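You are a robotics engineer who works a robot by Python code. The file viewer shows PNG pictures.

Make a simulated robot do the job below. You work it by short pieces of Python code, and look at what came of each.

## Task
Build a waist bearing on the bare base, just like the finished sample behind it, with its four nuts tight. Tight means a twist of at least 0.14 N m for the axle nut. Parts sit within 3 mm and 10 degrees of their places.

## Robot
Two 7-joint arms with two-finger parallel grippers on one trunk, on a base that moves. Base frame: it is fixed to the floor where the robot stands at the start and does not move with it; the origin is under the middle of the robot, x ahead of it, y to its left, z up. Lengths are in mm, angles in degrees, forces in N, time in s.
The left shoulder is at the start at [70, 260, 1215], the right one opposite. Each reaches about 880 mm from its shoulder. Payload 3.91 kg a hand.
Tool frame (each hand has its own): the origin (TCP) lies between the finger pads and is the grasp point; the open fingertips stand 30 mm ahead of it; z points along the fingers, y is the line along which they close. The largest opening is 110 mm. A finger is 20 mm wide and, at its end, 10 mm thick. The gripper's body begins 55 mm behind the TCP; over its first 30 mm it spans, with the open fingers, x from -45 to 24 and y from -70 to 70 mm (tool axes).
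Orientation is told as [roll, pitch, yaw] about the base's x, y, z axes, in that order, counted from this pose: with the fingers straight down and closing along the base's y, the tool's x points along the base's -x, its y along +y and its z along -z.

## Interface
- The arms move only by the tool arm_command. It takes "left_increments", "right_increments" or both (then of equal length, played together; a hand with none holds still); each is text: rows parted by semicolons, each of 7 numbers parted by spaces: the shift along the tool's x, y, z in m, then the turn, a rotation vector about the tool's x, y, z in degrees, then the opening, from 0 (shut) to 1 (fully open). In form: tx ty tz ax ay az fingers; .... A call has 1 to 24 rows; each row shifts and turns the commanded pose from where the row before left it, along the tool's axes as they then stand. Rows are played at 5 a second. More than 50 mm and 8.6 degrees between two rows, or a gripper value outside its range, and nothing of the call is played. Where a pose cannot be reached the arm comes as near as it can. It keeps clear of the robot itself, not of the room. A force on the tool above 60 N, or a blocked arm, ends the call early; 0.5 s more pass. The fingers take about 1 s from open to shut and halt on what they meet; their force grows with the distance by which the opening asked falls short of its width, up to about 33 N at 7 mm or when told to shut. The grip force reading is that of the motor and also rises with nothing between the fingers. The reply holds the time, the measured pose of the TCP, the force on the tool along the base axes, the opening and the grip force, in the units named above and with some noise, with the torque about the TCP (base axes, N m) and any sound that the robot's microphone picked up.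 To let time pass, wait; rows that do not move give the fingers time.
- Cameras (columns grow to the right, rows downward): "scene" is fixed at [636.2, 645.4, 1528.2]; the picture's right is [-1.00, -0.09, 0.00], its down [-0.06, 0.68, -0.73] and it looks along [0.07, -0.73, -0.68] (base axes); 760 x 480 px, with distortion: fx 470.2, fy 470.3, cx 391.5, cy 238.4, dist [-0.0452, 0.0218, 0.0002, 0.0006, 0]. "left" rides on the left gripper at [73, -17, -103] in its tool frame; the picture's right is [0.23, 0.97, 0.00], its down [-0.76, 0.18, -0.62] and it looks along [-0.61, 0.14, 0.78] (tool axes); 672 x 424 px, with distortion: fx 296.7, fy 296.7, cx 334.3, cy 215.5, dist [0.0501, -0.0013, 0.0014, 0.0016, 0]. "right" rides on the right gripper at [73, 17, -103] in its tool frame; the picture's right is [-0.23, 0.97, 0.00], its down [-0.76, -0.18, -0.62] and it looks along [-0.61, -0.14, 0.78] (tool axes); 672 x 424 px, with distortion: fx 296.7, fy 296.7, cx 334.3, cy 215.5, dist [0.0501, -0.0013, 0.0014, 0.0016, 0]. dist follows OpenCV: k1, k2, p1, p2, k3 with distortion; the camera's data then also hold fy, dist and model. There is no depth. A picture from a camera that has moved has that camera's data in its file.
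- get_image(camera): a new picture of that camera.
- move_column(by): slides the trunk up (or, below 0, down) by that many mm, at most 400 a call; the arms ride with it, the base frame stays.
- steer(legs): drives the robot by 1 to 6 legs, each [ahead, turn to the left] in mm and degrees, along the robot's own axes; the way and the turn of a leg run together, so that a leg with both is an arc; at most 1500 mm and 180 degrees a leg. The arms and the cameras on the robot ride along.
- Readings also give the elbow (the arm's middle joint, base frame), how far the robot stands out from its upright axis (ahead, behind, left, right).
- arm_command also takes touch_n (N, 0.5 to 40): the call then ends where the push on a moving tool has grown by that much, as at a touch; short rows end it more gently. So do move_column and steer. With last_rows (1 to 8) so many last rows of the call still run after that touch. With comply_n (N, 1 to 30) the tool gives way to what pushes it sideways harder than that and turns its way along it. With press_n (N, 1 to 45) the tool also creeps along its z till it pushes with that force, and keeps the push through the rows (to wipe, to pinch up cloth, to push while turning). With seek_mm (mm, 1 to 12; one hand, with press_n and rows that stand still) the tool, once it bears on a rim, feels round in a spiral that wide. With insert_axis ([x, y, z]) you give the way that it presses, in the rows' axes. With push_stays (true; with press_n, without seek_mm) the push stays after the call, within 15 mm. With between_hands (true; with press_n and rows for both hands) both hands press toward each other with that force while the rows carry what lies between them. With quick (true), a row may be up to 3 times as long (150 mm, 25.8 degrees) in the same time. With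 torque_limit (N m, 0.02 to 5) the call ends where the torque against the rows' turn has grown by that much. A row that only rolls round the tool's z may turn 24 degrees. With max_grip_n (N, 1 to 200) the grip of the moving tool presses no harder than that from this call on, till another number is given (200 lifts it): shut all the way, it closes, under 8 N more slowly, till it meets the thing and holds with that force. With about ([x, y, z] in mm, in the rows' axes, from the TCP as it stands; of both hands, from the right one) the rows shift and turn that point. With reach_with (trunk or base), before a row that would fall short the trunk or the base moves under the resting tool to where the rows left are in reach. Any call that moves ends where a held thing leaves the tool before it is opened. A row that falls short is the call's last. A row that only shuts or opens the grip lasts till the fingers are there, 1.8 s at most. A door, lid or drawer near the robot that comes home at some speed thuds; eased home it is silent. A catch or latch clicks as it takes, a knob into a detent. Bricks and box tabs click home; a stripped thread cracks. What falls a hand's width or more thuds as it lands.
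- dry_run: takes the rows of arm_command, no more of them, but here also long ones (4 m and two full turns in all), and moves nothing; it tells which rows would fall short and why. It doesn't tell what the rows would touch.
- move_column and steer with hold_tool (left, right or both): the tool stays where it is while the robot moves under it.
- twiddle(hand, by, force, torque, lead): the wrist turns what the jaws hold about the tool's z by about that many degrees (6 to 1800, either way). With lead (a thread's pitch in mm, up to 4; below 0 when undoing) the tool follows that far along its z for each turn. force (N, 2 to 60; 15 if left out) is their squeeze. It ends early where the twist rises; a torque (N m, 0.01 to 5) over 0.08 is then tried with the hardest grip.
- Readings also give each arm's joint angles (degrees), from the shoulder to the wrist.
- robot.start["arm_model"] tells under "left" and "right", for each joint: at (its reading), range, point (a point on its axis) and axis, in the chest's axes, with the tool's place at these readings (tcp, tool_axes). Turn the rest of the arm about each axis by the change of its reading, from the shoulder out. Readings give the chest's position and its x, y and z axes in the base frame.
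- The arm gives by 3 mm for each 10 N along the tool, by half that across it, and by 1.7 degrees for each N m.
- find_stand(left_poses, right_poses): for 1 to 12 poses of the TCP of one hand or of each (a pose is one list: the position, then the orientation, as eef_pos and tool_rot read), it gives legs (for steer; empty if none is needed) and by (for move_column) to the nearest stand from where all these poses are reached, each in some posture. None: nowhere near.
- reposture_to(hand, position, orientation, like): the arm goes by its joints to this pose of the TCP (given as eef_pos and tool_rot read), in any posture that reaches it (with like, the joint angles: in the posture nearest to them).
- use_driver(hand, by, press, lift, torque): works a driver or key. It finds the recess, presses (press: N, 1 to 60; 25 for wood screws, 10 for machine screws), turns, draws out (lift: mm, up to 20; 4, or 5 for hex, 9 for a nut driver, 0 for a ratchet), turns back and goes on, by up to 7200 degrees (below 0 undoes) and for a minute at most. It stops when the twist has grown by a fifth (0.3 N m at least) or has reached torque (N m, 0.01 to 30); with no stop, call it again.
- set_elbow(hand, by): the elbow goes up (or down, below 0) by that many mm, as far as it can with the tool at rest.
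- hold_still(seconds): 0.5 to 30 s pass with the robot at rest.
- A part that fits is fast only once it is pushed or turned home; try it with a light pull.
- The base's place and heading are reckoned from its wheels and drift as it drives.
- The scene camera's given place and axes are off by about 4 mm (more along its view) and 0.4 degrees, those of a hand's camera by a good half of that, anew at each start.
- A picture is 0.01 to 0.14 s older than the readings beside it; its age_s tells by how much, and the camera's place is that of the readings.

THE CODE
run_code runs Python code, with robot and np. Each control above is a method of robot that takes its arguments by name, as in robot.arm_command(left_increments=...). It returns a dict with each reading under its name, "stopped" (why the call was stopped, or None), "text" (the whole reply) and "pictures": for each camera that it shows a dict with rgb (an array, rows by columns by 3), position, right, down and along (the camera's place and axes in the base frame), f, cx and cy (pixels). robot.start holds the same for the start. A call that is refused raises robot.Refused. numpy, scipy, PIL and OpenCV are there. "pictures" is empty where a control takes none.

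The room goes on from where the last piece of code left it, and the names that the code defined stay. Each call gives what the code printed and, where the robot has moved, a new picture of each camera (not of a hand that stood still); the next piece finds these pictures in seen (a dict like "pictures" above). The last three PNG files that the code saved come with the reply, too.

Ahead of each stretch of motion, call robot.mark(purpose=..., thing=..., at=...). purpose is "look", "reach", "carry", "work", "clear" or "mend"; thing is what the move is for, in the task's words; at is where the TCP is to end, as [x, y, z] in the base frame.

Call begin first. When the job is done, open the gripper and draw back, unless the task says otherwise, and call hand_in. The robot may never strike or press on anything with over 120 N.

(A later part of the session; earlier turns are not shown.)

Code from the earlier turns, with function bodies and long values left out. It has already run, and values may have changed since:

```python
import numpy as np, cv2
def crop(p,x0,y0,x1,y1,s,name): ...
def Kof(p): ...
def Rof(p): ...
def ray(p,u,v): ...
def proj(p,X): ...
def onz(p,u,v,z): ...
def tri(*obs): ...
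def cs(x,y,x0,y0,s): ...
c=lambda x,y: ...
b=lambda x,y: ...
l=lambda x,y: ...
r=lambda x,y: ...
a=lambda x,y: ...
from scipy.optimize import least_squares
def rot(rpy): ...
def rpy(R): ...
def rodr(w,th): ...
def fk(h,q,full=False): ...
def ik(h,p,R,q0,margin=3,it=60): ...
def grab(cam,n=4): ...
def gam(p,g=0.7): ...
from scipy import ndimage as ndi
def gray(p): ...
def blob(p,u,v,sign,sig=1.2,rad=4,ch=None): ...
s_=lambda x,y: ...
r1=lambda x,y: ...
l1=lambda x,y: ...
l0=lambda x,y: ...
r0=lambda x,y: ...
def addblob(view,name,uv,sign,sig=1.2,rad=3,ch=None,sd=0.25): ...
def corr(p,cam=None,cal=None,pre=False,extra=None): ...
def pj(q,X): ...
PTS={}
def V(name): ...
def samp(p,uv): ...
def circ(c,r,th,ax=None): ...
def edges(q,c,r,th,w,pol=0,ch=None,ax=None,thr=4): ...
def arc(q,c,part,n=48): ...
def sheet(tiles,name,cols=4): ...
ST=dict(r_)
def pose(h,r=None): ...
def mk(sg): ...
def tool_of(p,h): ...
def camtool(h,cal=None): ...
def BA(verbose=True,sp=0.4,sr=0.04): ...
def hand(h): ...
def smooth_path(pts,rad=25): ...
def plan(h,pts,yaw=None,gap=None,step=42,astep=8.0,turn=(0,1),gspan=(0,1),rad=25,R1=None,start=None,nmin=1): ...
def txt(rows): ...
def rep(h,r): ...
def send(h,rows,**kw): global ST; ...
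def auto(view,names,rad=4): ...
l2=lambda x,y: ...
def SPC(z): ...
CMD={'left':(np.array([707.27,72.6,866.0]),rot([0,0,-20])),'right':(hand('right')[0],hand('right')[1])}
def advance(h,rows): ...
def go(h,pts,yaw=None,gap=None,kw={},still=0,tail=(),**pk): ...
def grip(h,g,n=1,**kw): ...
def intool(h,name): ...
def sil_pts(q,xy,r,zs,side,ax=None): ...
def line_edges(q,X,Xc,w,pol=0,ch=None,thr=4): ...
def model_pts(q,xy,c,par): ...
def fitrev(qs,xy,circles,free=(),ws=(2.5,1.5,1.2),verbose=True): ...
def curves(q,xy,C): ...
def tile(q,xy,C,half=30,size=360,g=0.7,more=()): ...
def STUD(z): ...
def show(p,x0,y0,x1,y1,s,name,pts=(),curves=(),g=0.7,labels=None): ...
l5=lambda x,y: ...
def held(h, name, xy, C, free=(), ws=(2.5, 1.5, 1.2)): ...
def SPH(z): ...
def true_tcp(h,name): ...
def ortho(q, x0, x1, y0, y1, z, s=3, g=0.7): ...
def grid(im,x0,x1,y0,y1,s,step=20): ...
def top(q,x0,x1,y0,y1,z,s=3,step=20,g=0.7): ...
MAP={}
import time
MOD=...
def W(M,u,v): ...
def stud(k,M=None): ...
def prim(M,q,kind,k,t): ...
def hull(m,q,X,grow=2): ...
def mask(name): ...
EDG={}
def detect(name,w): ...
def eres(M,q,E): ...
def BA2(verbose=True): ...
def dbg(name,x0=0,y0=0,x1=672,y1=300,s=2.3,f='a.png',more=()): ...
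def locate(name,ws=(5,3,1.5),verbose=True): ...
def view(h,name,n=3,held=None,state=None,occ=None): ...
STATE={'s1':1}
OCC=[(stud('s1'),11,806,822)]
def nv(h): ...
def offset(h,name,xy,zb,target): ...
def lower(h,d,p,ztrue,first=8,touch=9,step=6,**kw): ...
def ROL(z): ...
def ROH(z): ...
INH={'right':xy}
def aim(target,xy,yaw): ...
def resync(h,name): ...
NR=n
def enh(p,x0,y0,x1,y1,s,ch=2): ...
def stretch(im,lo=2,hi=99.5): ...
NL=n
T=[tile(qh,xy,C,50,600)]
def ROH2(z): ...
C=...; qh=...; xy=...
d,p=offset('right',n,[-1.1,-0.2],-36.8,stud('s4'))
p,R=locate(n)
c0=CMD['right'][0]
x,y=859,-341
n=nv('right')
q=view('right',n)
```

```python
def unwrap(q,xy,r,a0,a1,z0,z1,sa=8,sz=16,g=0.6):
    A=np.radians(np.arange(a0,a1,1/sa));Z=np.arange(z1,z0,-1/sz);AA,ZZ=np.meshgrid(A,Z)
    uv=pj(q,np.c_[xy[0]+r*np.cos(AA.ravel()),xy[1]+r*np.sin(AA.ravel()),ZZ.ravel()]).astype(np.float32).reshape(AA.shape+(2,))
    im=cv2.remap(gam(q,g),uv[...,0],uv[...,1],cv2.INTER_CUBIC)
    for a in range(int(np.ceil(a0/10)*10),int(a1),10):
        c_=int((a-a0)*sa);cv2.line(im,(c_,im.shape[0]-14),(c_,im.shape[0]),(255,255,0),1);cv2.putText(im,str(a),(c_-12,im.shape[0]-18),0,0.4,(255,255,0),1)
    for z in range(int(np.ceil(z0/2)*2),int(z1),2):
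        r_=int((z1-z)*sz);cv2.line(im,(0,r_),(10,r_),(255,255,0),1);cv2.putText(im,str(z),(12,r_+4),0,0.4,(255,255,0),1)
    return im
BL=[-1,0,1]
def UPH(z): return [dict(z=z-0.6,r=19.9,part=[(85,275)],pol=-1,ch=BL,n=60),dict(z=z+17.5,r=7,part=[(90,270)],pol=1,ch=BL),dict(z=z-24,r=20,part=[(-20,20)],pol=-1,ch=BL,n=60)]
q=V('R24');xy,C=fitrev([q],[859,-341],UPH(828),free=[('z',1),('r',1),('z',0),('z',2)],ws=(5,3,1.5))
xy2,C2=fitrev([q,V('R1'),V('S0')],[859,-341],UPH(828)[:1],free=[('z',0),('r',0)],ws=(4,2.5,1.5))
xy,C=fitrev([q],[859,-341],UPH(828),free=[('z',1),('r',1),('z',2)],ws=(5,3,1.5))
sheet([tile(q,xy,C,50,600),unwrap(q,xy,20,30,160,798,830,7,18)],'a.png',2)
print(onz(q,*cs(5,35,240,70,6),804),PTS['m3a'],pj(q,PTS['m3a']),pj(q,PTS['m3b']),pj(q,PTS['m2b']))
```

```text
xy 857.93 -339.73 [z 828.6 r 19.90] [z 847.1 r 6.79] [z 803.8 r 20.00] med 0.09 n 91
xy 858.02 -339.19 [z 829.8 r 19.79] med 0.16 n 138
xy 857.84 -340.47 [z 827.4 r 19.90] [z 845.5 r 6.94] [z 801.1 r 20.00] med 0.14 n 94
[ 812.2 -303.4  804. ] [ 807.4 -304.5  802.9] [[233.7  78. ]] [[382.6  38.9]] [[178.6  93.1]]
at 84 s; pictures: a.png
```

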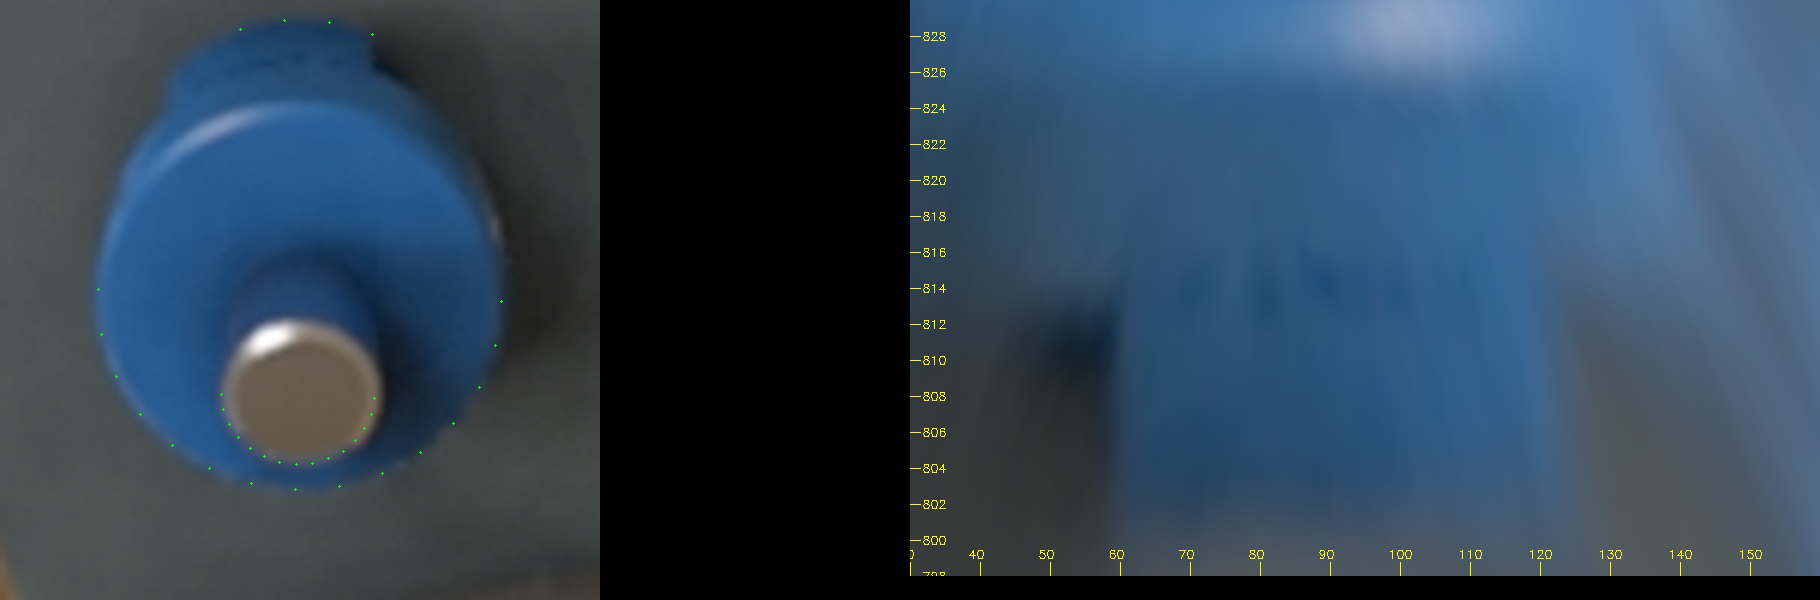

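```python
p,R=true_tcp('right','R24');e=p-CMD['right'][0];print(p,e)
t=np.array([857.9,-339.6,848.5])-e
go('right',[t],yaw=-88.5,step=22,still=1,tail=[0])
n=nv('right');view('right',n,held=(20,18,45));NUP=n
xy,C,qh=held('right',n,[0,0],UPH(-19.3),free=[('z',1),('z',2)],ws=(5,3,1.5))
sheet([tile(qh,xy,C,64,600),unwrap(qh,xy,20,120,240,-50,-16,7,17)],'b.png',2)
xy,C,qh=held('left',NL,[0,0],ROH2(-18),ws=(4,2.5,1.5));INH['left']=xy
x,y=aim(stud('s1'),xy,-55);c0=CMD['left'][0]
robot.mark(purpose='carry',thing='third roller onto the near left axle',at=[x,y,858])
go('left',[[c0[0],c0[1],898],[x+10,y+10,910],[x,y,901]],yaw=-55,turn=(0.15,1),still=1)
n=nv('left');view('left',n,held=(20,18,37));locate(n);dbg(n)
d,p=offset('left',n,xy,-36,stud('s1'))
```

```text
[ 858.4 -341.4  893.1] [-0.6 -0.4 -1.9]
right t 86.5 cam-tcp [ 857.21 -339.77  848.73] [ -0.09  -0.08 -88.15] | read [858.4, -339.7, 848.3] F [-0.2, -0.4, 0.3] T [-0.02, -0.02, 0.0] gap 38.9 grip 32.8 q [91, 18, -118, 67, -65, 11, -131] stopped: None
    ["right joints allow a turn about the tool's z of: [310.0, -50.0]"]
xy -0.77 -0.05 [z -19.9 r 19.90] [z -0.9 r 7.00] [z -43.0 r 20.00] med 0.31 n 81
xy -0.82 0.10 [z -18.7 r 12.85] [z -32.8 r 20.00] med 0.20 n 55
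left t 89.1 cam-tcp [649.47 -81.43 899.5 ] [  0.2   -0.19 -55.43] | read [651.5, -81.1, 901.9] F [-0.7, -0.2, -0.7] T [0.01, 0.0, 0.04] gap 24.8 grip 33.0 q [96, 2, -109, 110, -71, -1, 142] stopped: None
    ["left joints allow a turn about the tool's z of: [320.0, -30.0]"]
L26 n 91 med 0.09 extra [ 1.5   0.19 -0.28  0.    0.02 -0.02] sd [0.35 0.34 0.37] tcp [650.91 -81.25 899.2 ] [  0.18  -0.17 -55.45]
part bottom at [650.68 -80.55 863.2 ] shift [-0.49 -0.49] true-cmd [ 0.33  0.51 -1.8 ]
at 89 s; pictures: scene, right, left, b.png, a.png
```

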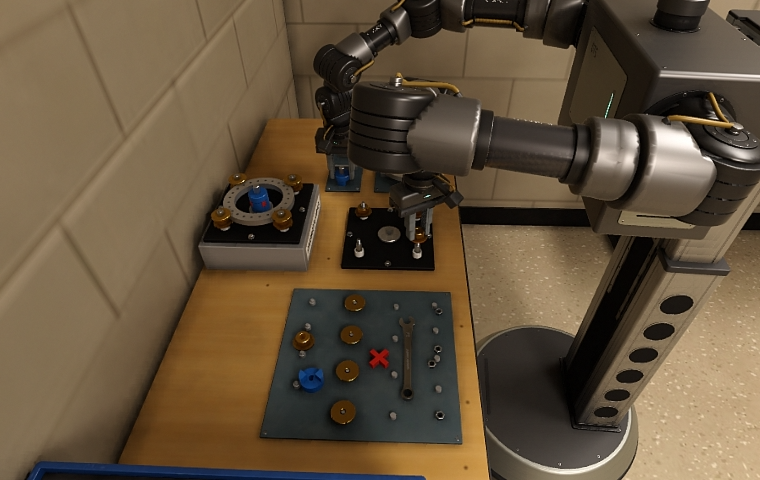

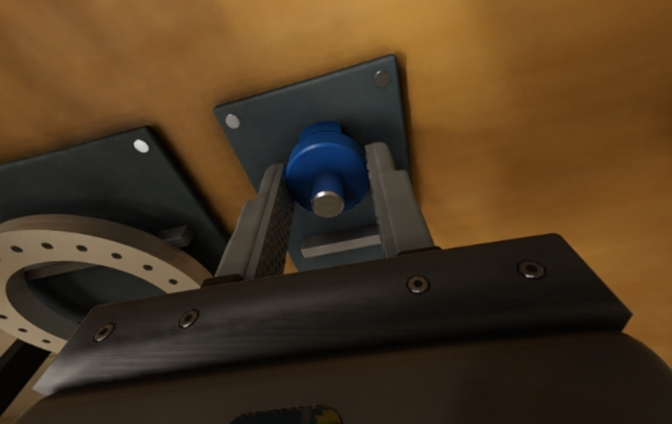

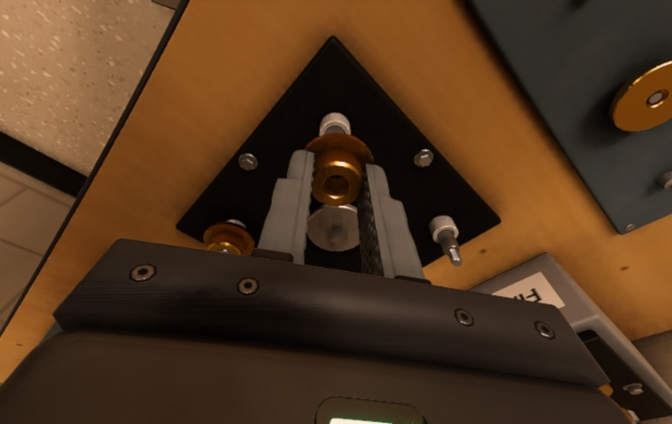

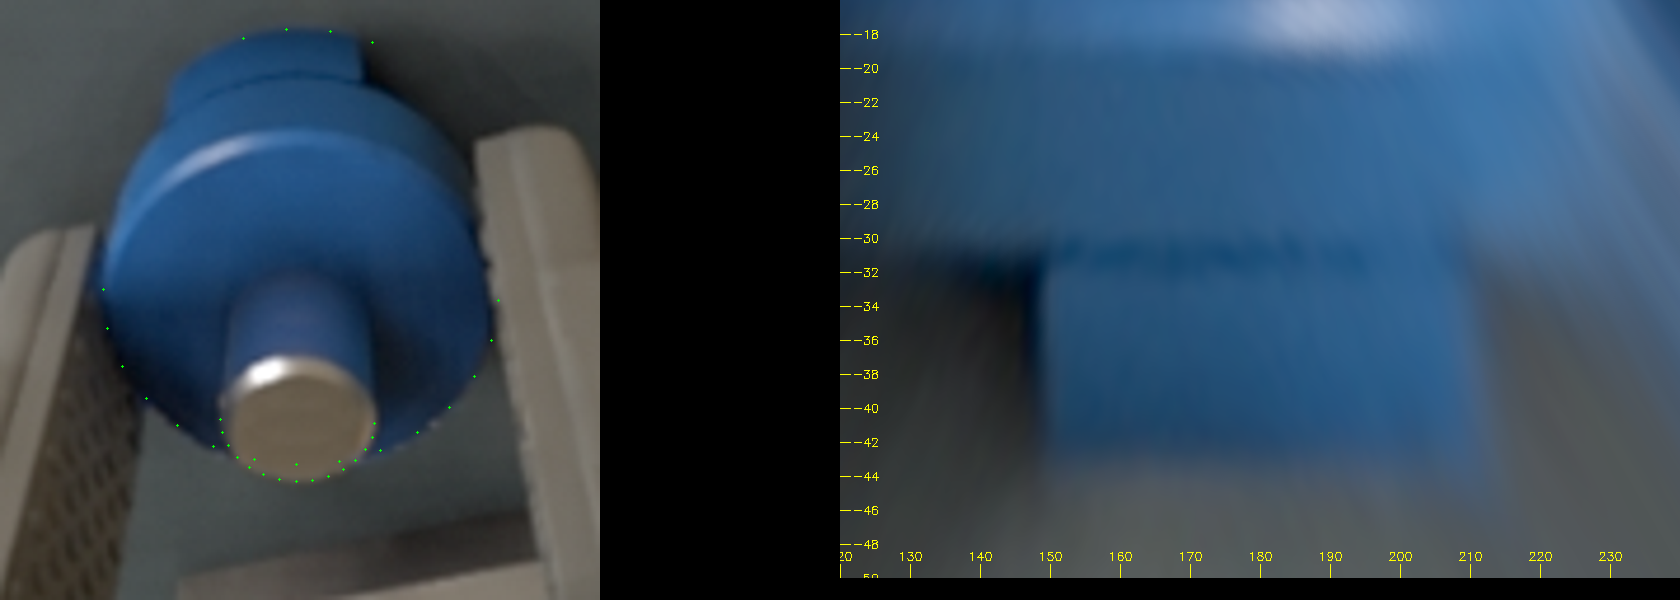

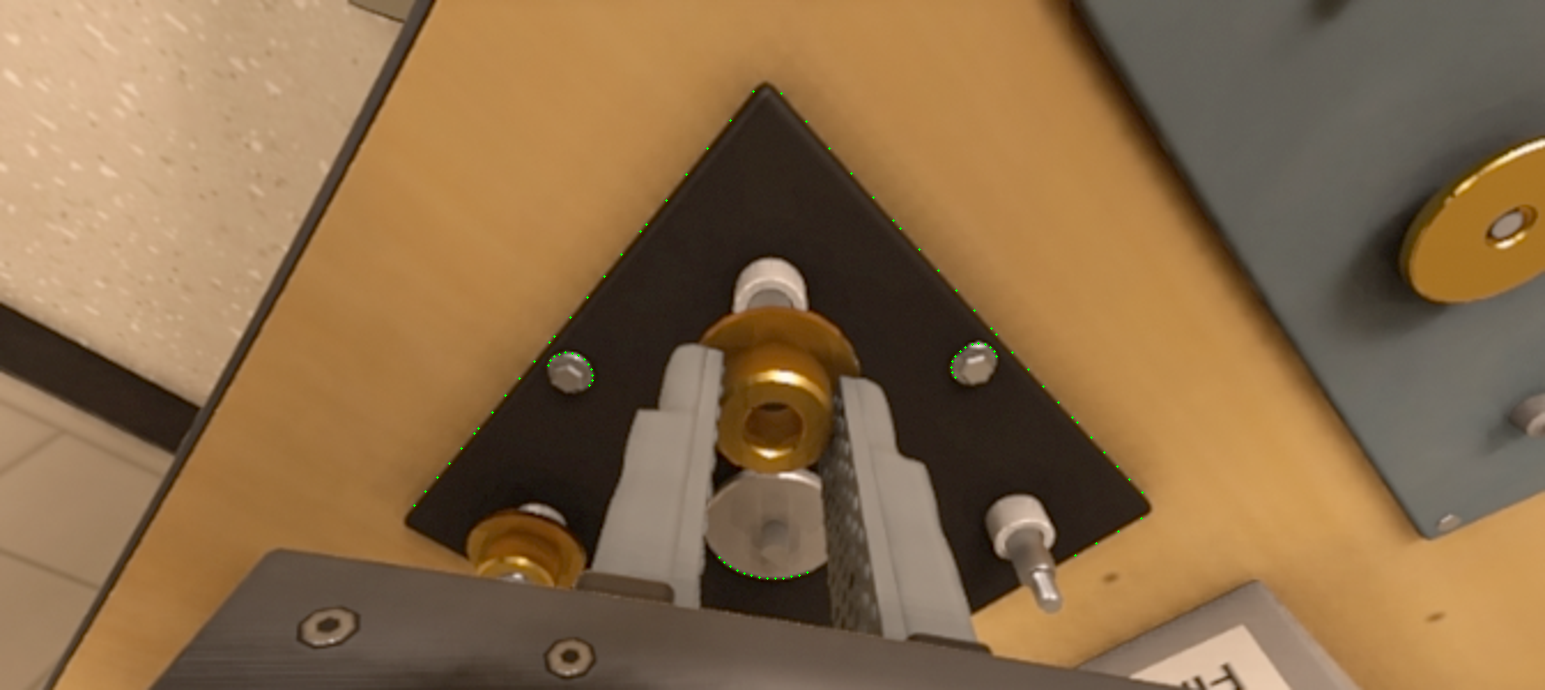

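```python
lower('left',d,p,854.5,step=8)
n=nv('left');STATE['s1']=2;OCC.append((stud('s1'),21,820,841));view('left',n,held=(20,18,37));p,R=locate(n)
show(V(n),250,110,410,250,6,'a.png',g=0.6)
xy,C=fitrev([V(NL)],MAP['rl2'],ROL(822),ws=(4,2.5,1.5))
```

```text
left t 91.4 cam-tcp [650.02 -81.91 857.32] [  0.18  -0.21 -55.36] | read [651.4, -82.4, 857.6] F [-1.2, 0.6, 5.5] T [0.02, 0.04, 0.02] gap 24.8 grip 33.1 q [91, 1, -111, 107, -69, -5, 139] stopped: None
    ["left joints allow a turn about the tool's z of: [320.0, -30.0]"]
L27 n 75 med 0.08 extra [ 0.81 -0.09 -0.17  0.01  0.02 -0.07] sd [0.27 0.3  0.32] tcp [650.73 -82.06 857.12] [  0.16  -0.19 -55.43]
xy 844.89 161.08 [z 821.6 r 6.40] [z 821.3 r 12.85] [z 807.0 r 20.00] med 0.17 n 62
at 91 s; pictures: scene, left, a.png
```

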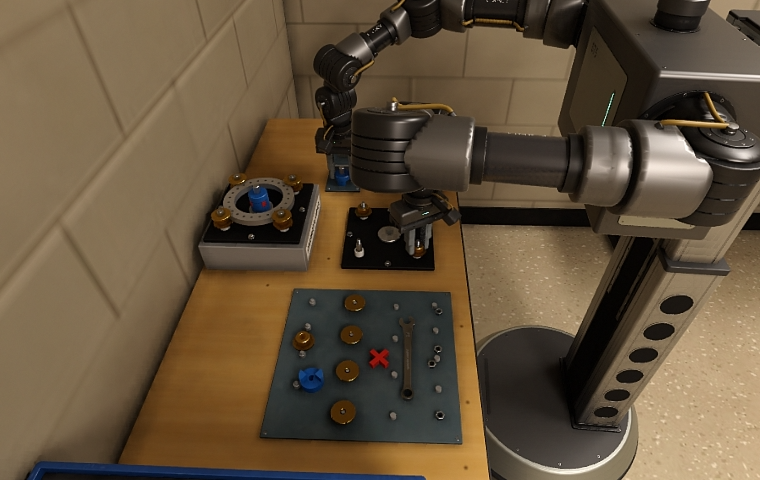

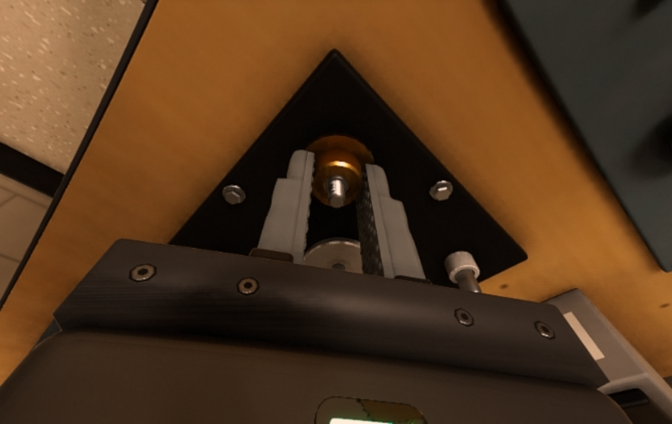

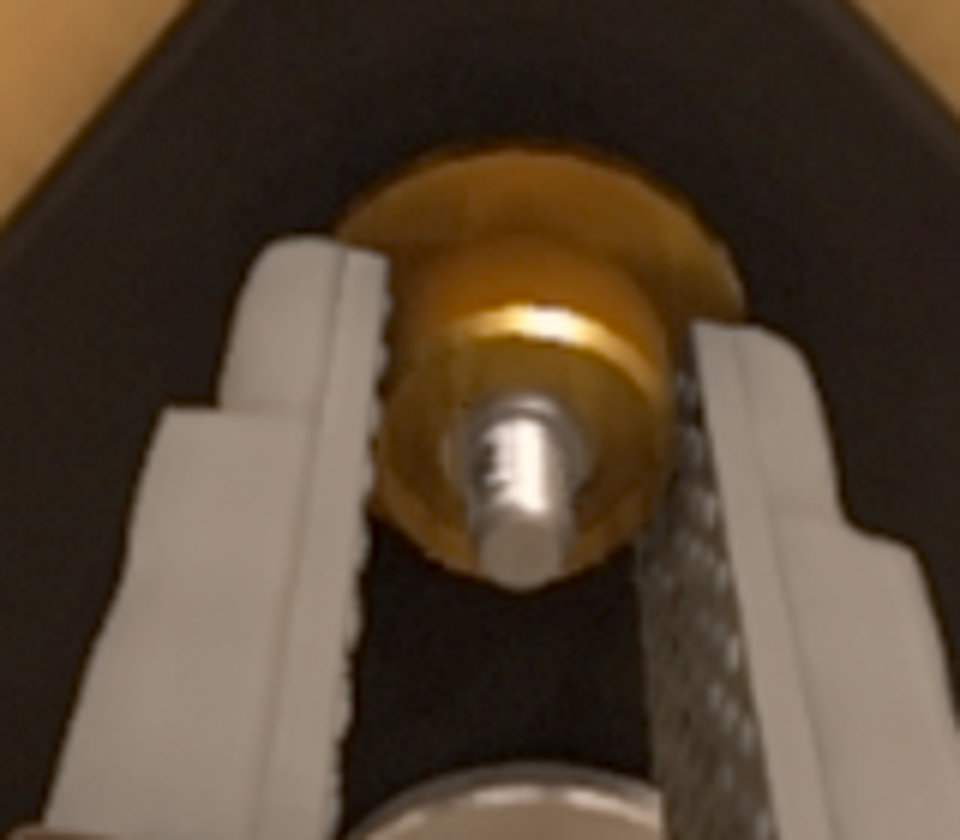

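```python
resync('left',n)
x,y=844.7,160.9;c0=CMD['left'][0]
robot.mark(purpose='clear',thing='third roller',at=[651,-82,895])
grip('left',38)
robot.mark(purpose='reach',thing='fourth roller',at=[x,y,840.5])
go('left',[[c0[0],c0[1],908],[x,y,895],[x,y,840.5]],yaw=-80,turn=(0.15,0.85),rad=25,still=1,tail=[0])
n=nv('left');view('left',n,held=(20,19,37));NL=n
assert 24<ST['left_finger_gap']<26
xy,C,qh=held('left',n,[0,0],ROH2(-18.5),free=[('dz',0)],ws=(4,2.5,1.5));zt=0.5*(C[0]['z']+0.7-18.5)
xy,C,qh=held('left',n,xy,ROH2(zt));sheet([tile(qh,xy,C,50,600)],'b.png')
x,y=aim(stud('s2'),xy,-80);c0=CMD['left'][0]
robot.mark(purpose='carry',thing='fourth roller onto the far left axle',at=[x,y,858])
go('left',[[c0[0],c0[1],898],[x+3,y+14,910],[x,y,901]],yaw=-80,turn=(0.15,1),still=1)
n=nv('left');view('left',n,held=(20,18,37));locate(n);dbg(n)
d,p=offset('left',n,xy,zt-18,stud('s2'))
```

```text
left t 93.0 cam-tcp [650.21 -81.97 857.29] [  0.12  -0.2  -55.37] | read [651.6, -82.5, 857.6] F [1.8, 0.6, -0.1] T [0.0, 0.02, 0.01] gap 37.5 grip 0.0 q [91, 1, -111, 107, -69, -5, 139] stopped: None
    ["left joints allow a turn about the tool's z of: [320.0, -30.0]"]
left t 96.7 cam-tcp [845.35 161.64 839.99] [  0.3   -0.23 -80.47] | read [845.2, 162.0, 840.2] F [-0.4, -0.1, 1.4] T [-0.02, 0.07, 0.03] gap 25.0 grip 33.4 q [94, 22, -126, 73, -57, 13, 63] stopped: None
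    ["left joints allow a turn about the tool's z of: [240.0, -120.0]"]
xy 0.89 -0.14 [z -18.8 r 12.85] [z -32.9 r 20.00] med 0.12 n 56
xy 0.98 -0.11 [z -19.0 r 12.85] [z -33.1 r 20.00] med 0.16 n 55
left t 99.3 cam-tcp [776.73 -69.87 899.26] [  0.12  -0.25 -80.31] | read [775.5, -70.2, 899.5] F [0.4, -0.3, -1.3] T [0.0, 0.03, 0.03] gap 25.0 grip 32.5 q [97, 1, -114, 83, -67, 10, 92] stopped: None
    ["left joints allow a turn about the tool's z of: [280.0, -80.0]"]
L29 n 89 med 0.11 extra [-0.88 -0.23 -0.38  0.    0.04 -0.02] sd [0.39 0.29 0.32] tcp [775.76 -70.11 898.85] [  0.08  -0.24 -80.33]
part bottom at [775.89 -71.23 862.54] shift [-0.75 -1.46] true-cmd [ 0.68  1.6  -2.15]
at 99 s; pictures: scene, left, b.png, a.png
```

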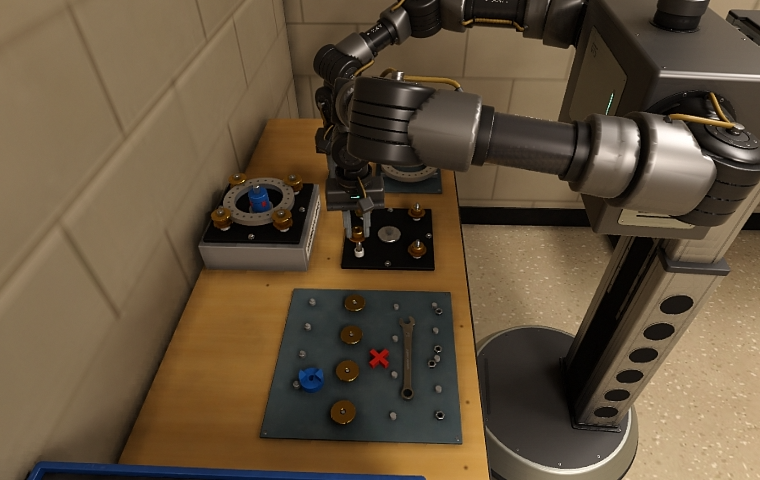

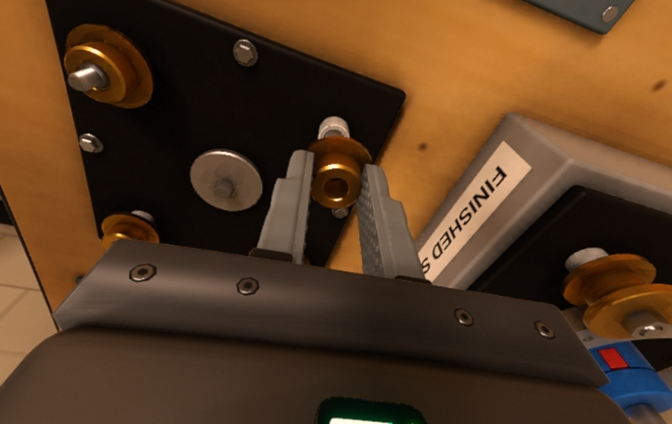

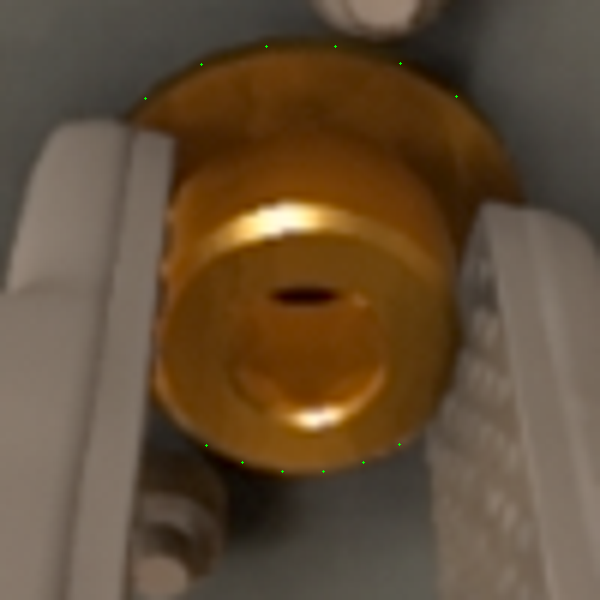

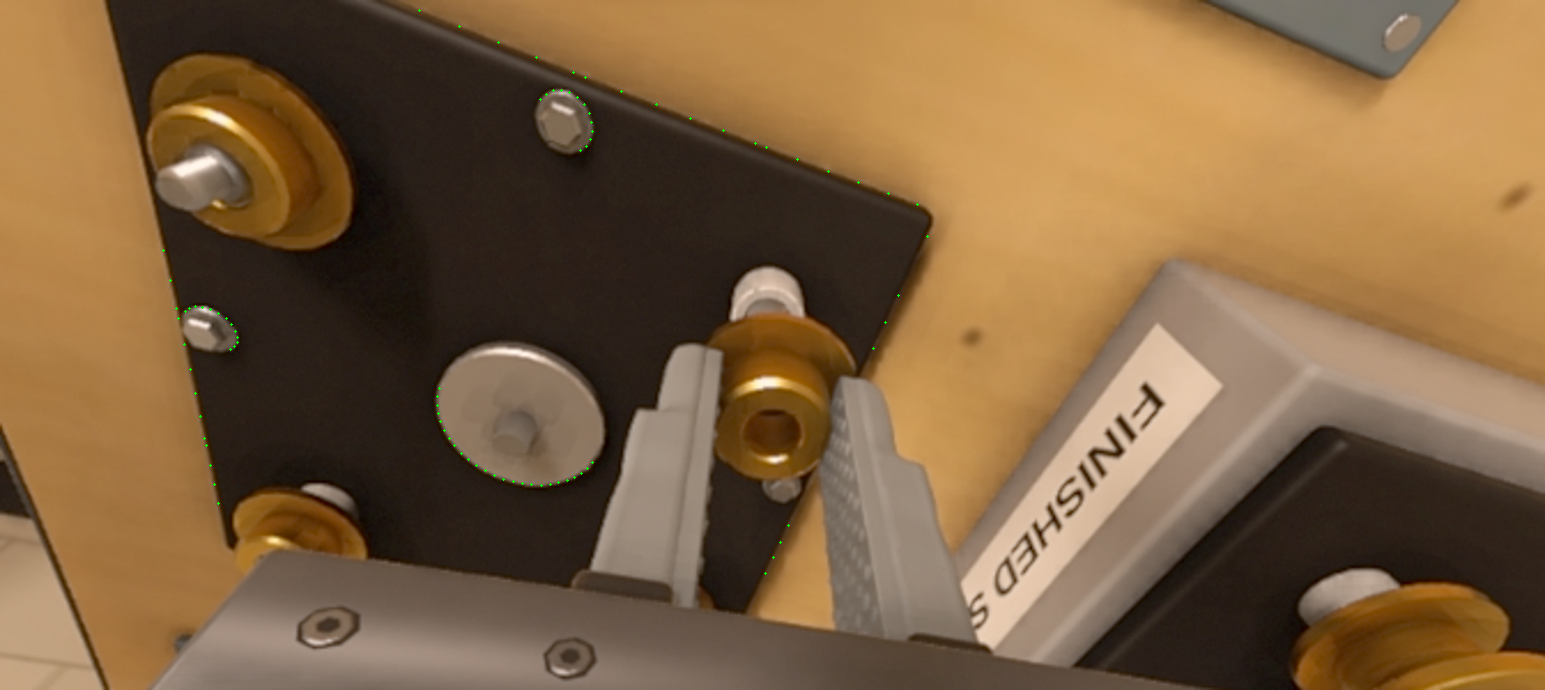

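```python
show(V(n),540,230,672,424,6,'b.png',g=0.6)
lower('left',d*0.8,p,854.5,step=8)
n=nv('left');STATE['s2']=2;OCC.append((stud('s2'),21,820,841));view('left',n,held=(20,18,37));p,R=locate(n)
show(V(n),250,110,410,250,6,'a.png',g=0.6)
```

```text
left t 101.5 cam-tcp [776.55 -71.54 857.98] [  0.13  -0.19 -80.29] | read [775.1, -72.4, 857.2] F [-0.3, 0.3, 4.1] T [0.04, 0.02, -0.01] gap 25.0 grip 33.3 q [93, 0, -116, 80, -65, 7, 90] stopped: None
    ["left joints allow a turn about the tool's z of: [280.0, -90.0]"]
L30 n 92 med 0.13 extra [-1.15 -0.15 -0.51 -0.02 -0.   -0.09] sd [0.26 0.23 0.28] tcp [775.3  -71.77 857.49] [  0.13  -0.21 -80.38]
at 102 s; pictures: scene, left, b.png, a.png
```

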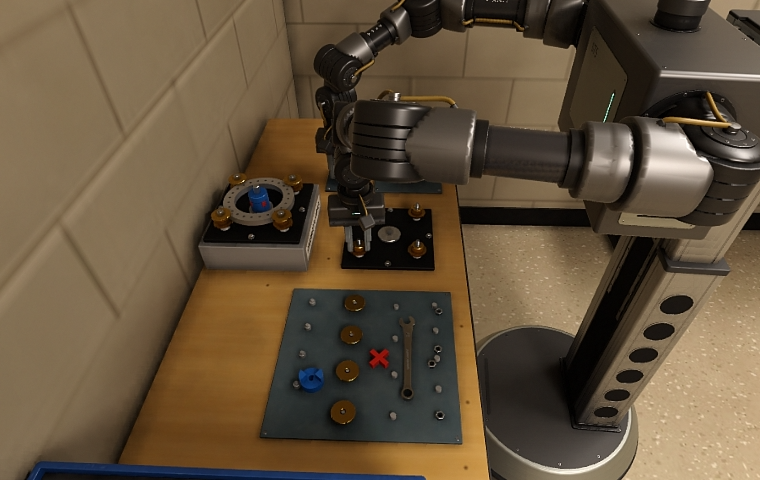

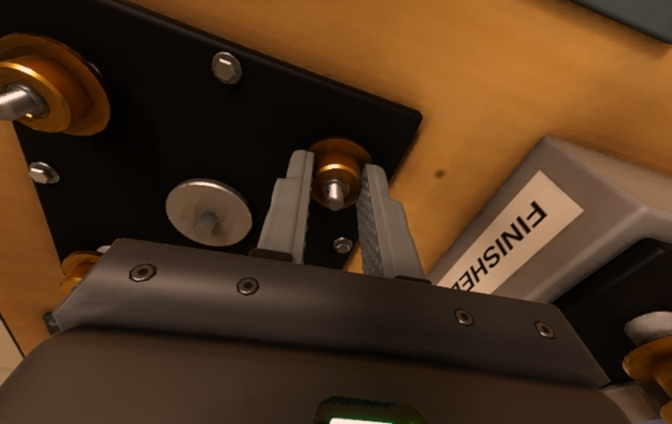

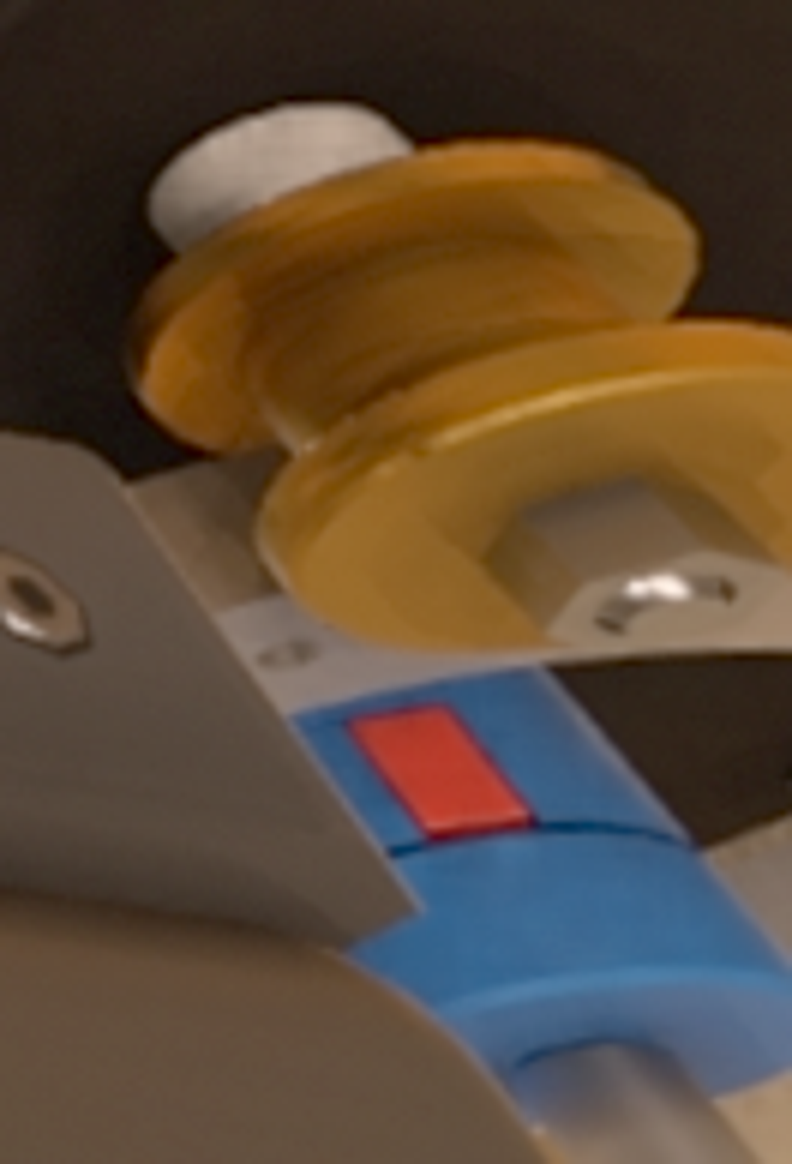

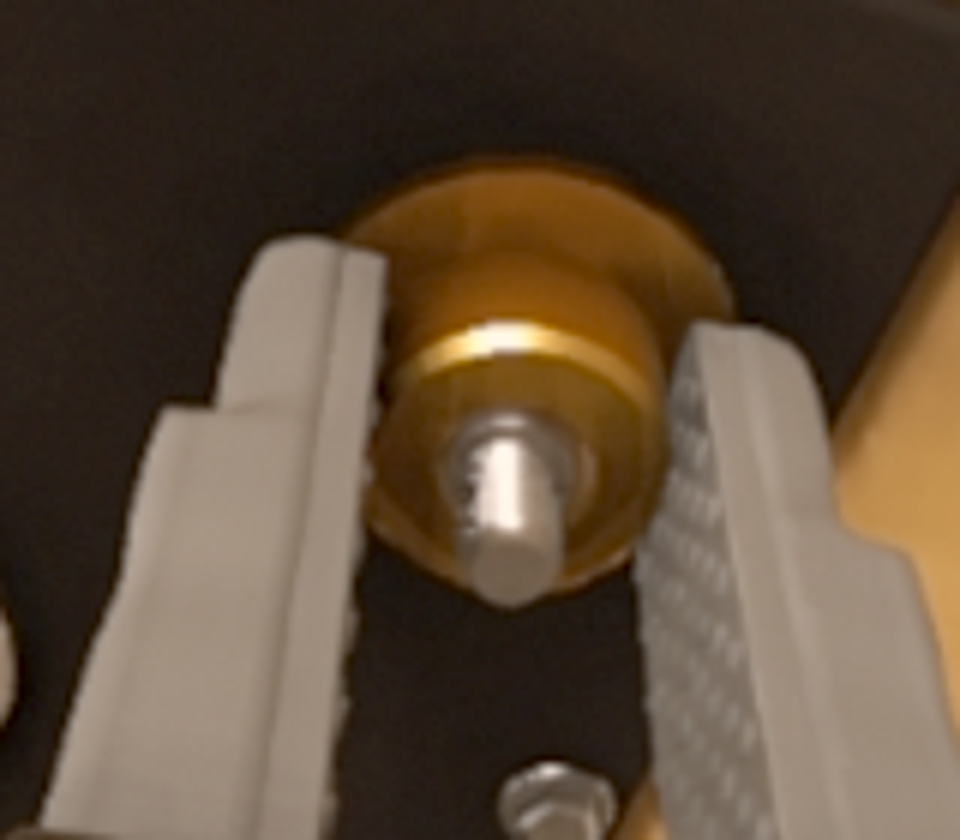

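```python
NSEAT=n
t0=time.time()
for v in list(EDG): 
    if v not in('S0',): detect(v,1.5)
BA2();print(time.time()-t0)
def seg(a,b,n=12,m=0.12):
    t=np.linspace(m,1-m,n)[:,None];return np.array(a)*(1-t)+np.array(b)*t
def arcp(r,a0,a1,z,n=16): return circ([0,0,z],r,np.radians(np.linspace(a0,a1,n)))
def place(P,X):
    a=np.radians(P['th']);return np.c_[P['x']+X[:,0]*np.cos(a)-X[:,1]*np.sin(a),P['y']+X[:,0]*np.sin(a)+X[:,1]*np.cos(a),P['z']+X[:,2]]
def poly_edges(q,X,w,thr=2.5):
    P0=pj(q,X);T=np.gradient(P0,axis=0);T/=np.linalg.norm(T,axis=1)[:,None];N=np.c_[T[:,1],-T[:,0]]
    t=np.arange(-w-1.5,w+1.51,0.25)
    S=samp(q,P0[:,None]+t[None,:,None]*N[:,None]);S=ndi.gaussian_filter1d(S,0.8,axis=0,mode='nearest');G=ndi.gaussian_filter1d(S,2.0,axis=1,order=1)*4
    M=np.linalg.norm(G,axis=2)/1.7;M=M[:,6:-6];t=t[6:-6];i=M.argmax(1);ok=(i>0)&(i<len(t)-1);i=np.clip(i,1,len(t)-2);k=np.arange(len(X))
    a_,b_,c_=M[k,i-1],M[k,i],M[k,i+1];d=0.5*(a_-c_)/np.minimum(a_-2*b_+c_,-1e-9)*0.25
    H,W_=q['rgb'].shape[:2];ok&=(b_>thr)&(P0[:,0]>2)&(P0[:,0]<W_-3)&(P0[:,1]>2)&(P0[:,1]<H-3)
    return P0+(t[i]+d)[:,None]*N,N,ok
def fitpoly(qs,P,model,free,ws=(3,2,1.2),masks=None,thr=2.5,prior={}):
    P=dict(P)
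    for w in ws:
        E=[]
        for j,q in enumerate(qs):
            for i,X in enumerate(model(P,q)):
                U,N,ok=poly_edges(q,place(P,X),w,thr)
                if masks is not None and masks[j] is not None:
                    ui=np.clip(np.round(U).astype(int),0,[671,423]);ok&=masks[j][ui[:,1],ui[:,0]]==0
                if ok.sum()>2: E.append((j,i,ok,U[ok],N[ok]))
        P0=dict(P)
        def f(x):
            Q=dict(P0);Q.update({k:P0[k]+v for k,v in zip(free,x)});Ms=[model(Q,q,P0) for q in qs]
            return np.concatenate([((pj(qs[j],place(Q,Ms[j][i][ok]))-U)*N).sum(1) for j,i,ok,U,N in E]+[x*0.02,[(Q[k]-m)/s*0.3 for k,(m,s) in prior.items()]])
        s=least_squares(f,np.zeros(len(free)),loss='cauchy',f_scale=0.3);P.update({k:float(P0[k]+v) for k,v in zip(free,s.x)})
    print({k:round(v,2) for k,v in P.items()},'med %.2f n %d'%(np.median(abs(s.fun)),len(s.fun)));return P
def ptile(q,P,model,half=40,size=400,g=0.6,st=False):
    u,v=pj(q,[P['x'],P['y'],P['z']])[0];u=int(round(u));v=int(round(v))
    return show(q,u-half,v-half,u+half,v+half,size/(2*half),None,curves=[pj(q,place(P,X)) for X in model(P,q)],g=g)[:size,:size]
def SHAFT(P,q,P0=None):  # flat's normal along local +x
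    r,f=P['r'],P['f'];a=np.degrees(np.arccos(f/r));w=np.sqrt(r*r-f*f)
    return [seg([f,-w,0],[f,w,0]),arcp(r,a+8,352-a,0,36)]
qs=[V(v) for v in('R13','R14','R16','R17','L8','L9','L29','L30','R22','R23')]
SH=fitpoly(qs,dict(x=MOD['cx'],y=MOD['cy'],z=825.,th=-86.2,r=5,f=3.2),SHAFT,['x','y','z','th','r','f'],thr=1.5)
sheet([ptile(q,SH,SHAFT,24,320) for q in qs],'a.png',5)
def LOH(P,q,P0=None,bore=True):  # z = top of the disc; flat's normal and one jaw along local +x
    P0=P0 or P;R=P['R'];h=P['h'];c=P['c'];ap=c*2**.5;L=np.sqrt(R*R-c*c);cx_,cy_=(L+c)/2**.5,(L-c)/2**.5;a=np.degrees(np.arctan2(cy_,cx_));out=[]
    for s in(1,-1):
        out+=[seg([s*ap,0,h],[s*cx_,cy_,h]),seg([s*ap,0,h],[s*cx_,-cy_,h]),arcp(R,90-90*s-a+4,90-90*s+a-4,h,12)]
    d=q['position'][:2]-[P0['x'],P0['y']];ca=np.degrees(np.arctan2(d[1],d[0]))-P0['th']
    out.append(arcp(R,ca-55,ca+55,-P['H'],20))
    if bore:
        r,f=P['r'],P['f'];b=np.degrees(np.arccos(f/r));w=np.sqrt(r*r-f*f);out+=[seg([f,-w,0],[f,w,0]),arcp(r,b+8,352-b,0,24)]
    return out
LH=dict(x=812.,y=240.,z=818.,th=191.,R=20.,h=12.,c=5.2,H=14.,r=5.2,f=3.3)
LH=fitpoly([V('L10')],LH,LOH,['x','y','th'],ws=(5,3,2),masks=[mask('L10')])
LH=fitpoly([V('L10')],LH,LOH,['x','y','th','h','c','r','f','H','z'],ws=(2,1.5),masks=[mask('L10')],prior={'z':(818,1)})
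LH2=fitpoly([V('L1'),V('L2'),V('L3')],dict(LH,x=812,y=240),LOH,['x','y','z','th'],ws=(3,2,1.5))
sheet([ptile(V('L10'),LH,LOH,55,600)]+[ptile(V(v),LH2,LOH,h,600) for v,h in(('L1',26),('L2',40),('L3',50))],'b.png',2)
```

```text
scene [ 0.08 -2.4  -0.89 -0.21  0.01  0.1 ]
left [-0.46 -2.85 -3.23  0.    0.1  -0.2 ]
right [ 2.76 -1.94  1.42  0.03 -0.1  -0.08]
pre [-1.31 -0.44 -0.2 ]
{'cx': 716.75, 'cy': -139.51, 'ang': 3.81, 'zt': 806.18, 'half': 99.55, 'zb': 799.75, 'sa': 62.62, 'ztip': 852.86, 'rsh': 6.17, 'rth': 4.13, 'scr': 90.03, 'rw': 6.85, 'zw': 808.8, 'rb': 25.68, 'zbs': 813.59} {'k': 798.13, 'm': 803.2, 'dp': 817.7}
L0 pts 10 0.31 edges 126 0.15 [-0.63 -0.48  0.3  -0.03 -0.02 -0.02]
L1 pts 9 0.22 edges 48 0.15 [ 0.39 -0.05  1.46 -0.04 -0.05  0.05]
L19 pts 0 0.00 edges 64 0.12 [ 0.07  0.48 -0.33  0.04 -0.01 -0.04]
L2 pts 9 0.39 edges 174 0.14 [-0.38 -0.76 -0.11 -0.01 -0.   -0.03]
L20 pts 0 0.00 edges 46 0.09 [-0.26  0.54  0.03  0.    0.02  0.  ]
L26 pts 0 0.00 edges 91 0.09 [1.5  0.04 0.1  0.01 0.02 0.  ]
L27 pts 0 0.00 edges 75 0.10 [ 0.75 -0.24  0.14  0.    0.   -0.03]
L29 pts 0 0.00 edges 89 0.12 [-0.93 -0.44 -0.16  0.    0.02  0.  ]
L3 pts 3 0.21 edges 47 0.10 [-0.49 -0.24  0.86  0.    0.04  0.05]
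L30 pts 0 0.00 edges 92 0.12 [-1.18 -0.38 -0.22 -0.01 -0.01 -0.04]
L4 pts 2 0.18 edges 32 0.10 [ 0.11  0.65  0.04 -0.02  0.    0.04]
L5 pts 3 0.68 edges 117 0.08 [ 1.22  0.05  0.93 -0.03 -0.03  0.04]
L6 pts 0 0.00 edges 68 0.08 [ 0.05 -0.12 -0.49  0.01  0.   -0.01]
L8 pts 2 0.06 edges 95 0.12 [ 0.26  0.15  0.19  0.   -0.02  0.03]
L9 pts 1 0.12 edges 55 0.15 [-1.2   0.    0.43  0.07 -0.03 -0.04]
R0 pts 4 0.33 edges 137 0.21 [ 0.62  0.47  0.34  0.02 -0.05 -0.  ]
R1 pts 13 0.56 edges 205 0.22 [-0.95  0.18 -0.17  0.05  0.04 -0.02]
R11 pts 5 0.48 edges 0 0.00 [ 0.13  0.66 -2.15  0.02 -0.02 -0.02]
R12 pts 1 0.02 edges 0 0.00 [-0.23 -0.35 -0.09 -0.01 -0.    0.01]
R13 pts 0 0.00 edges 98 0.14 [ 0.2   0.26 -1.19 -0.05  0.03 -0.01]
R14 pts 0 0.00 edges 66 0.09 [ 0.9  -0.04 -0.43  0.02  0.01  0.02]
R16 pts 0 0.00 edges 89 0.10 [ 0.58  1.2  -0.29  0.01  0.02 -0.01]
R17 pts 0 0.00 edges 70 0.11 [ 0.44 -0.58 -0.06  0.    0.03  0.02]
R22 pts 0 0.00 edges 70 0.19 [ 1.78  0.11 -0.12  0.   -0.07  0.  ]
R23 pts 0 0.00 edges 54 0.18 [-0.89 -0.49 -1.02  0.    0.02  0.01]
S0 pts 22 0.22 edges 209 0.14 None
23.46694254875183
{'x': 716.85, 'y': -139.67, 'z': 827.5, 'th': -86.38, 'r': 5.0, 'f': 2.96} med 0.20 n 417
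{'x': 811.77, 'y': 238.76, 'z': 818.0, 'th': 191.05, 'R': 20.0, 'h': 12.0, 'c': 5.2, 'H': 14.0, 'r': 5.2, 'f': 3.3} med 0.10 n 116
{'x': 811.59, 'y': 239.11, 'z': 818.39, 'th': 189.63, 'R': 20.0, 'h': 12.01, 'c': 4.81, 'H': 13.8, 'r': 5.12, 'f': 3.23} med 0.04 n 124
{'x': 811.18, 'y': 239.4, 'z': 818.48, 'th': 189.9, 'R': 20.0, 'h': 12.01, 'c': 4.81, 'H': 13.8, 'r': 5.12, 'f': 3.23} med 0.17 n 353
at 102 s; pictures: a.png, b.png
```

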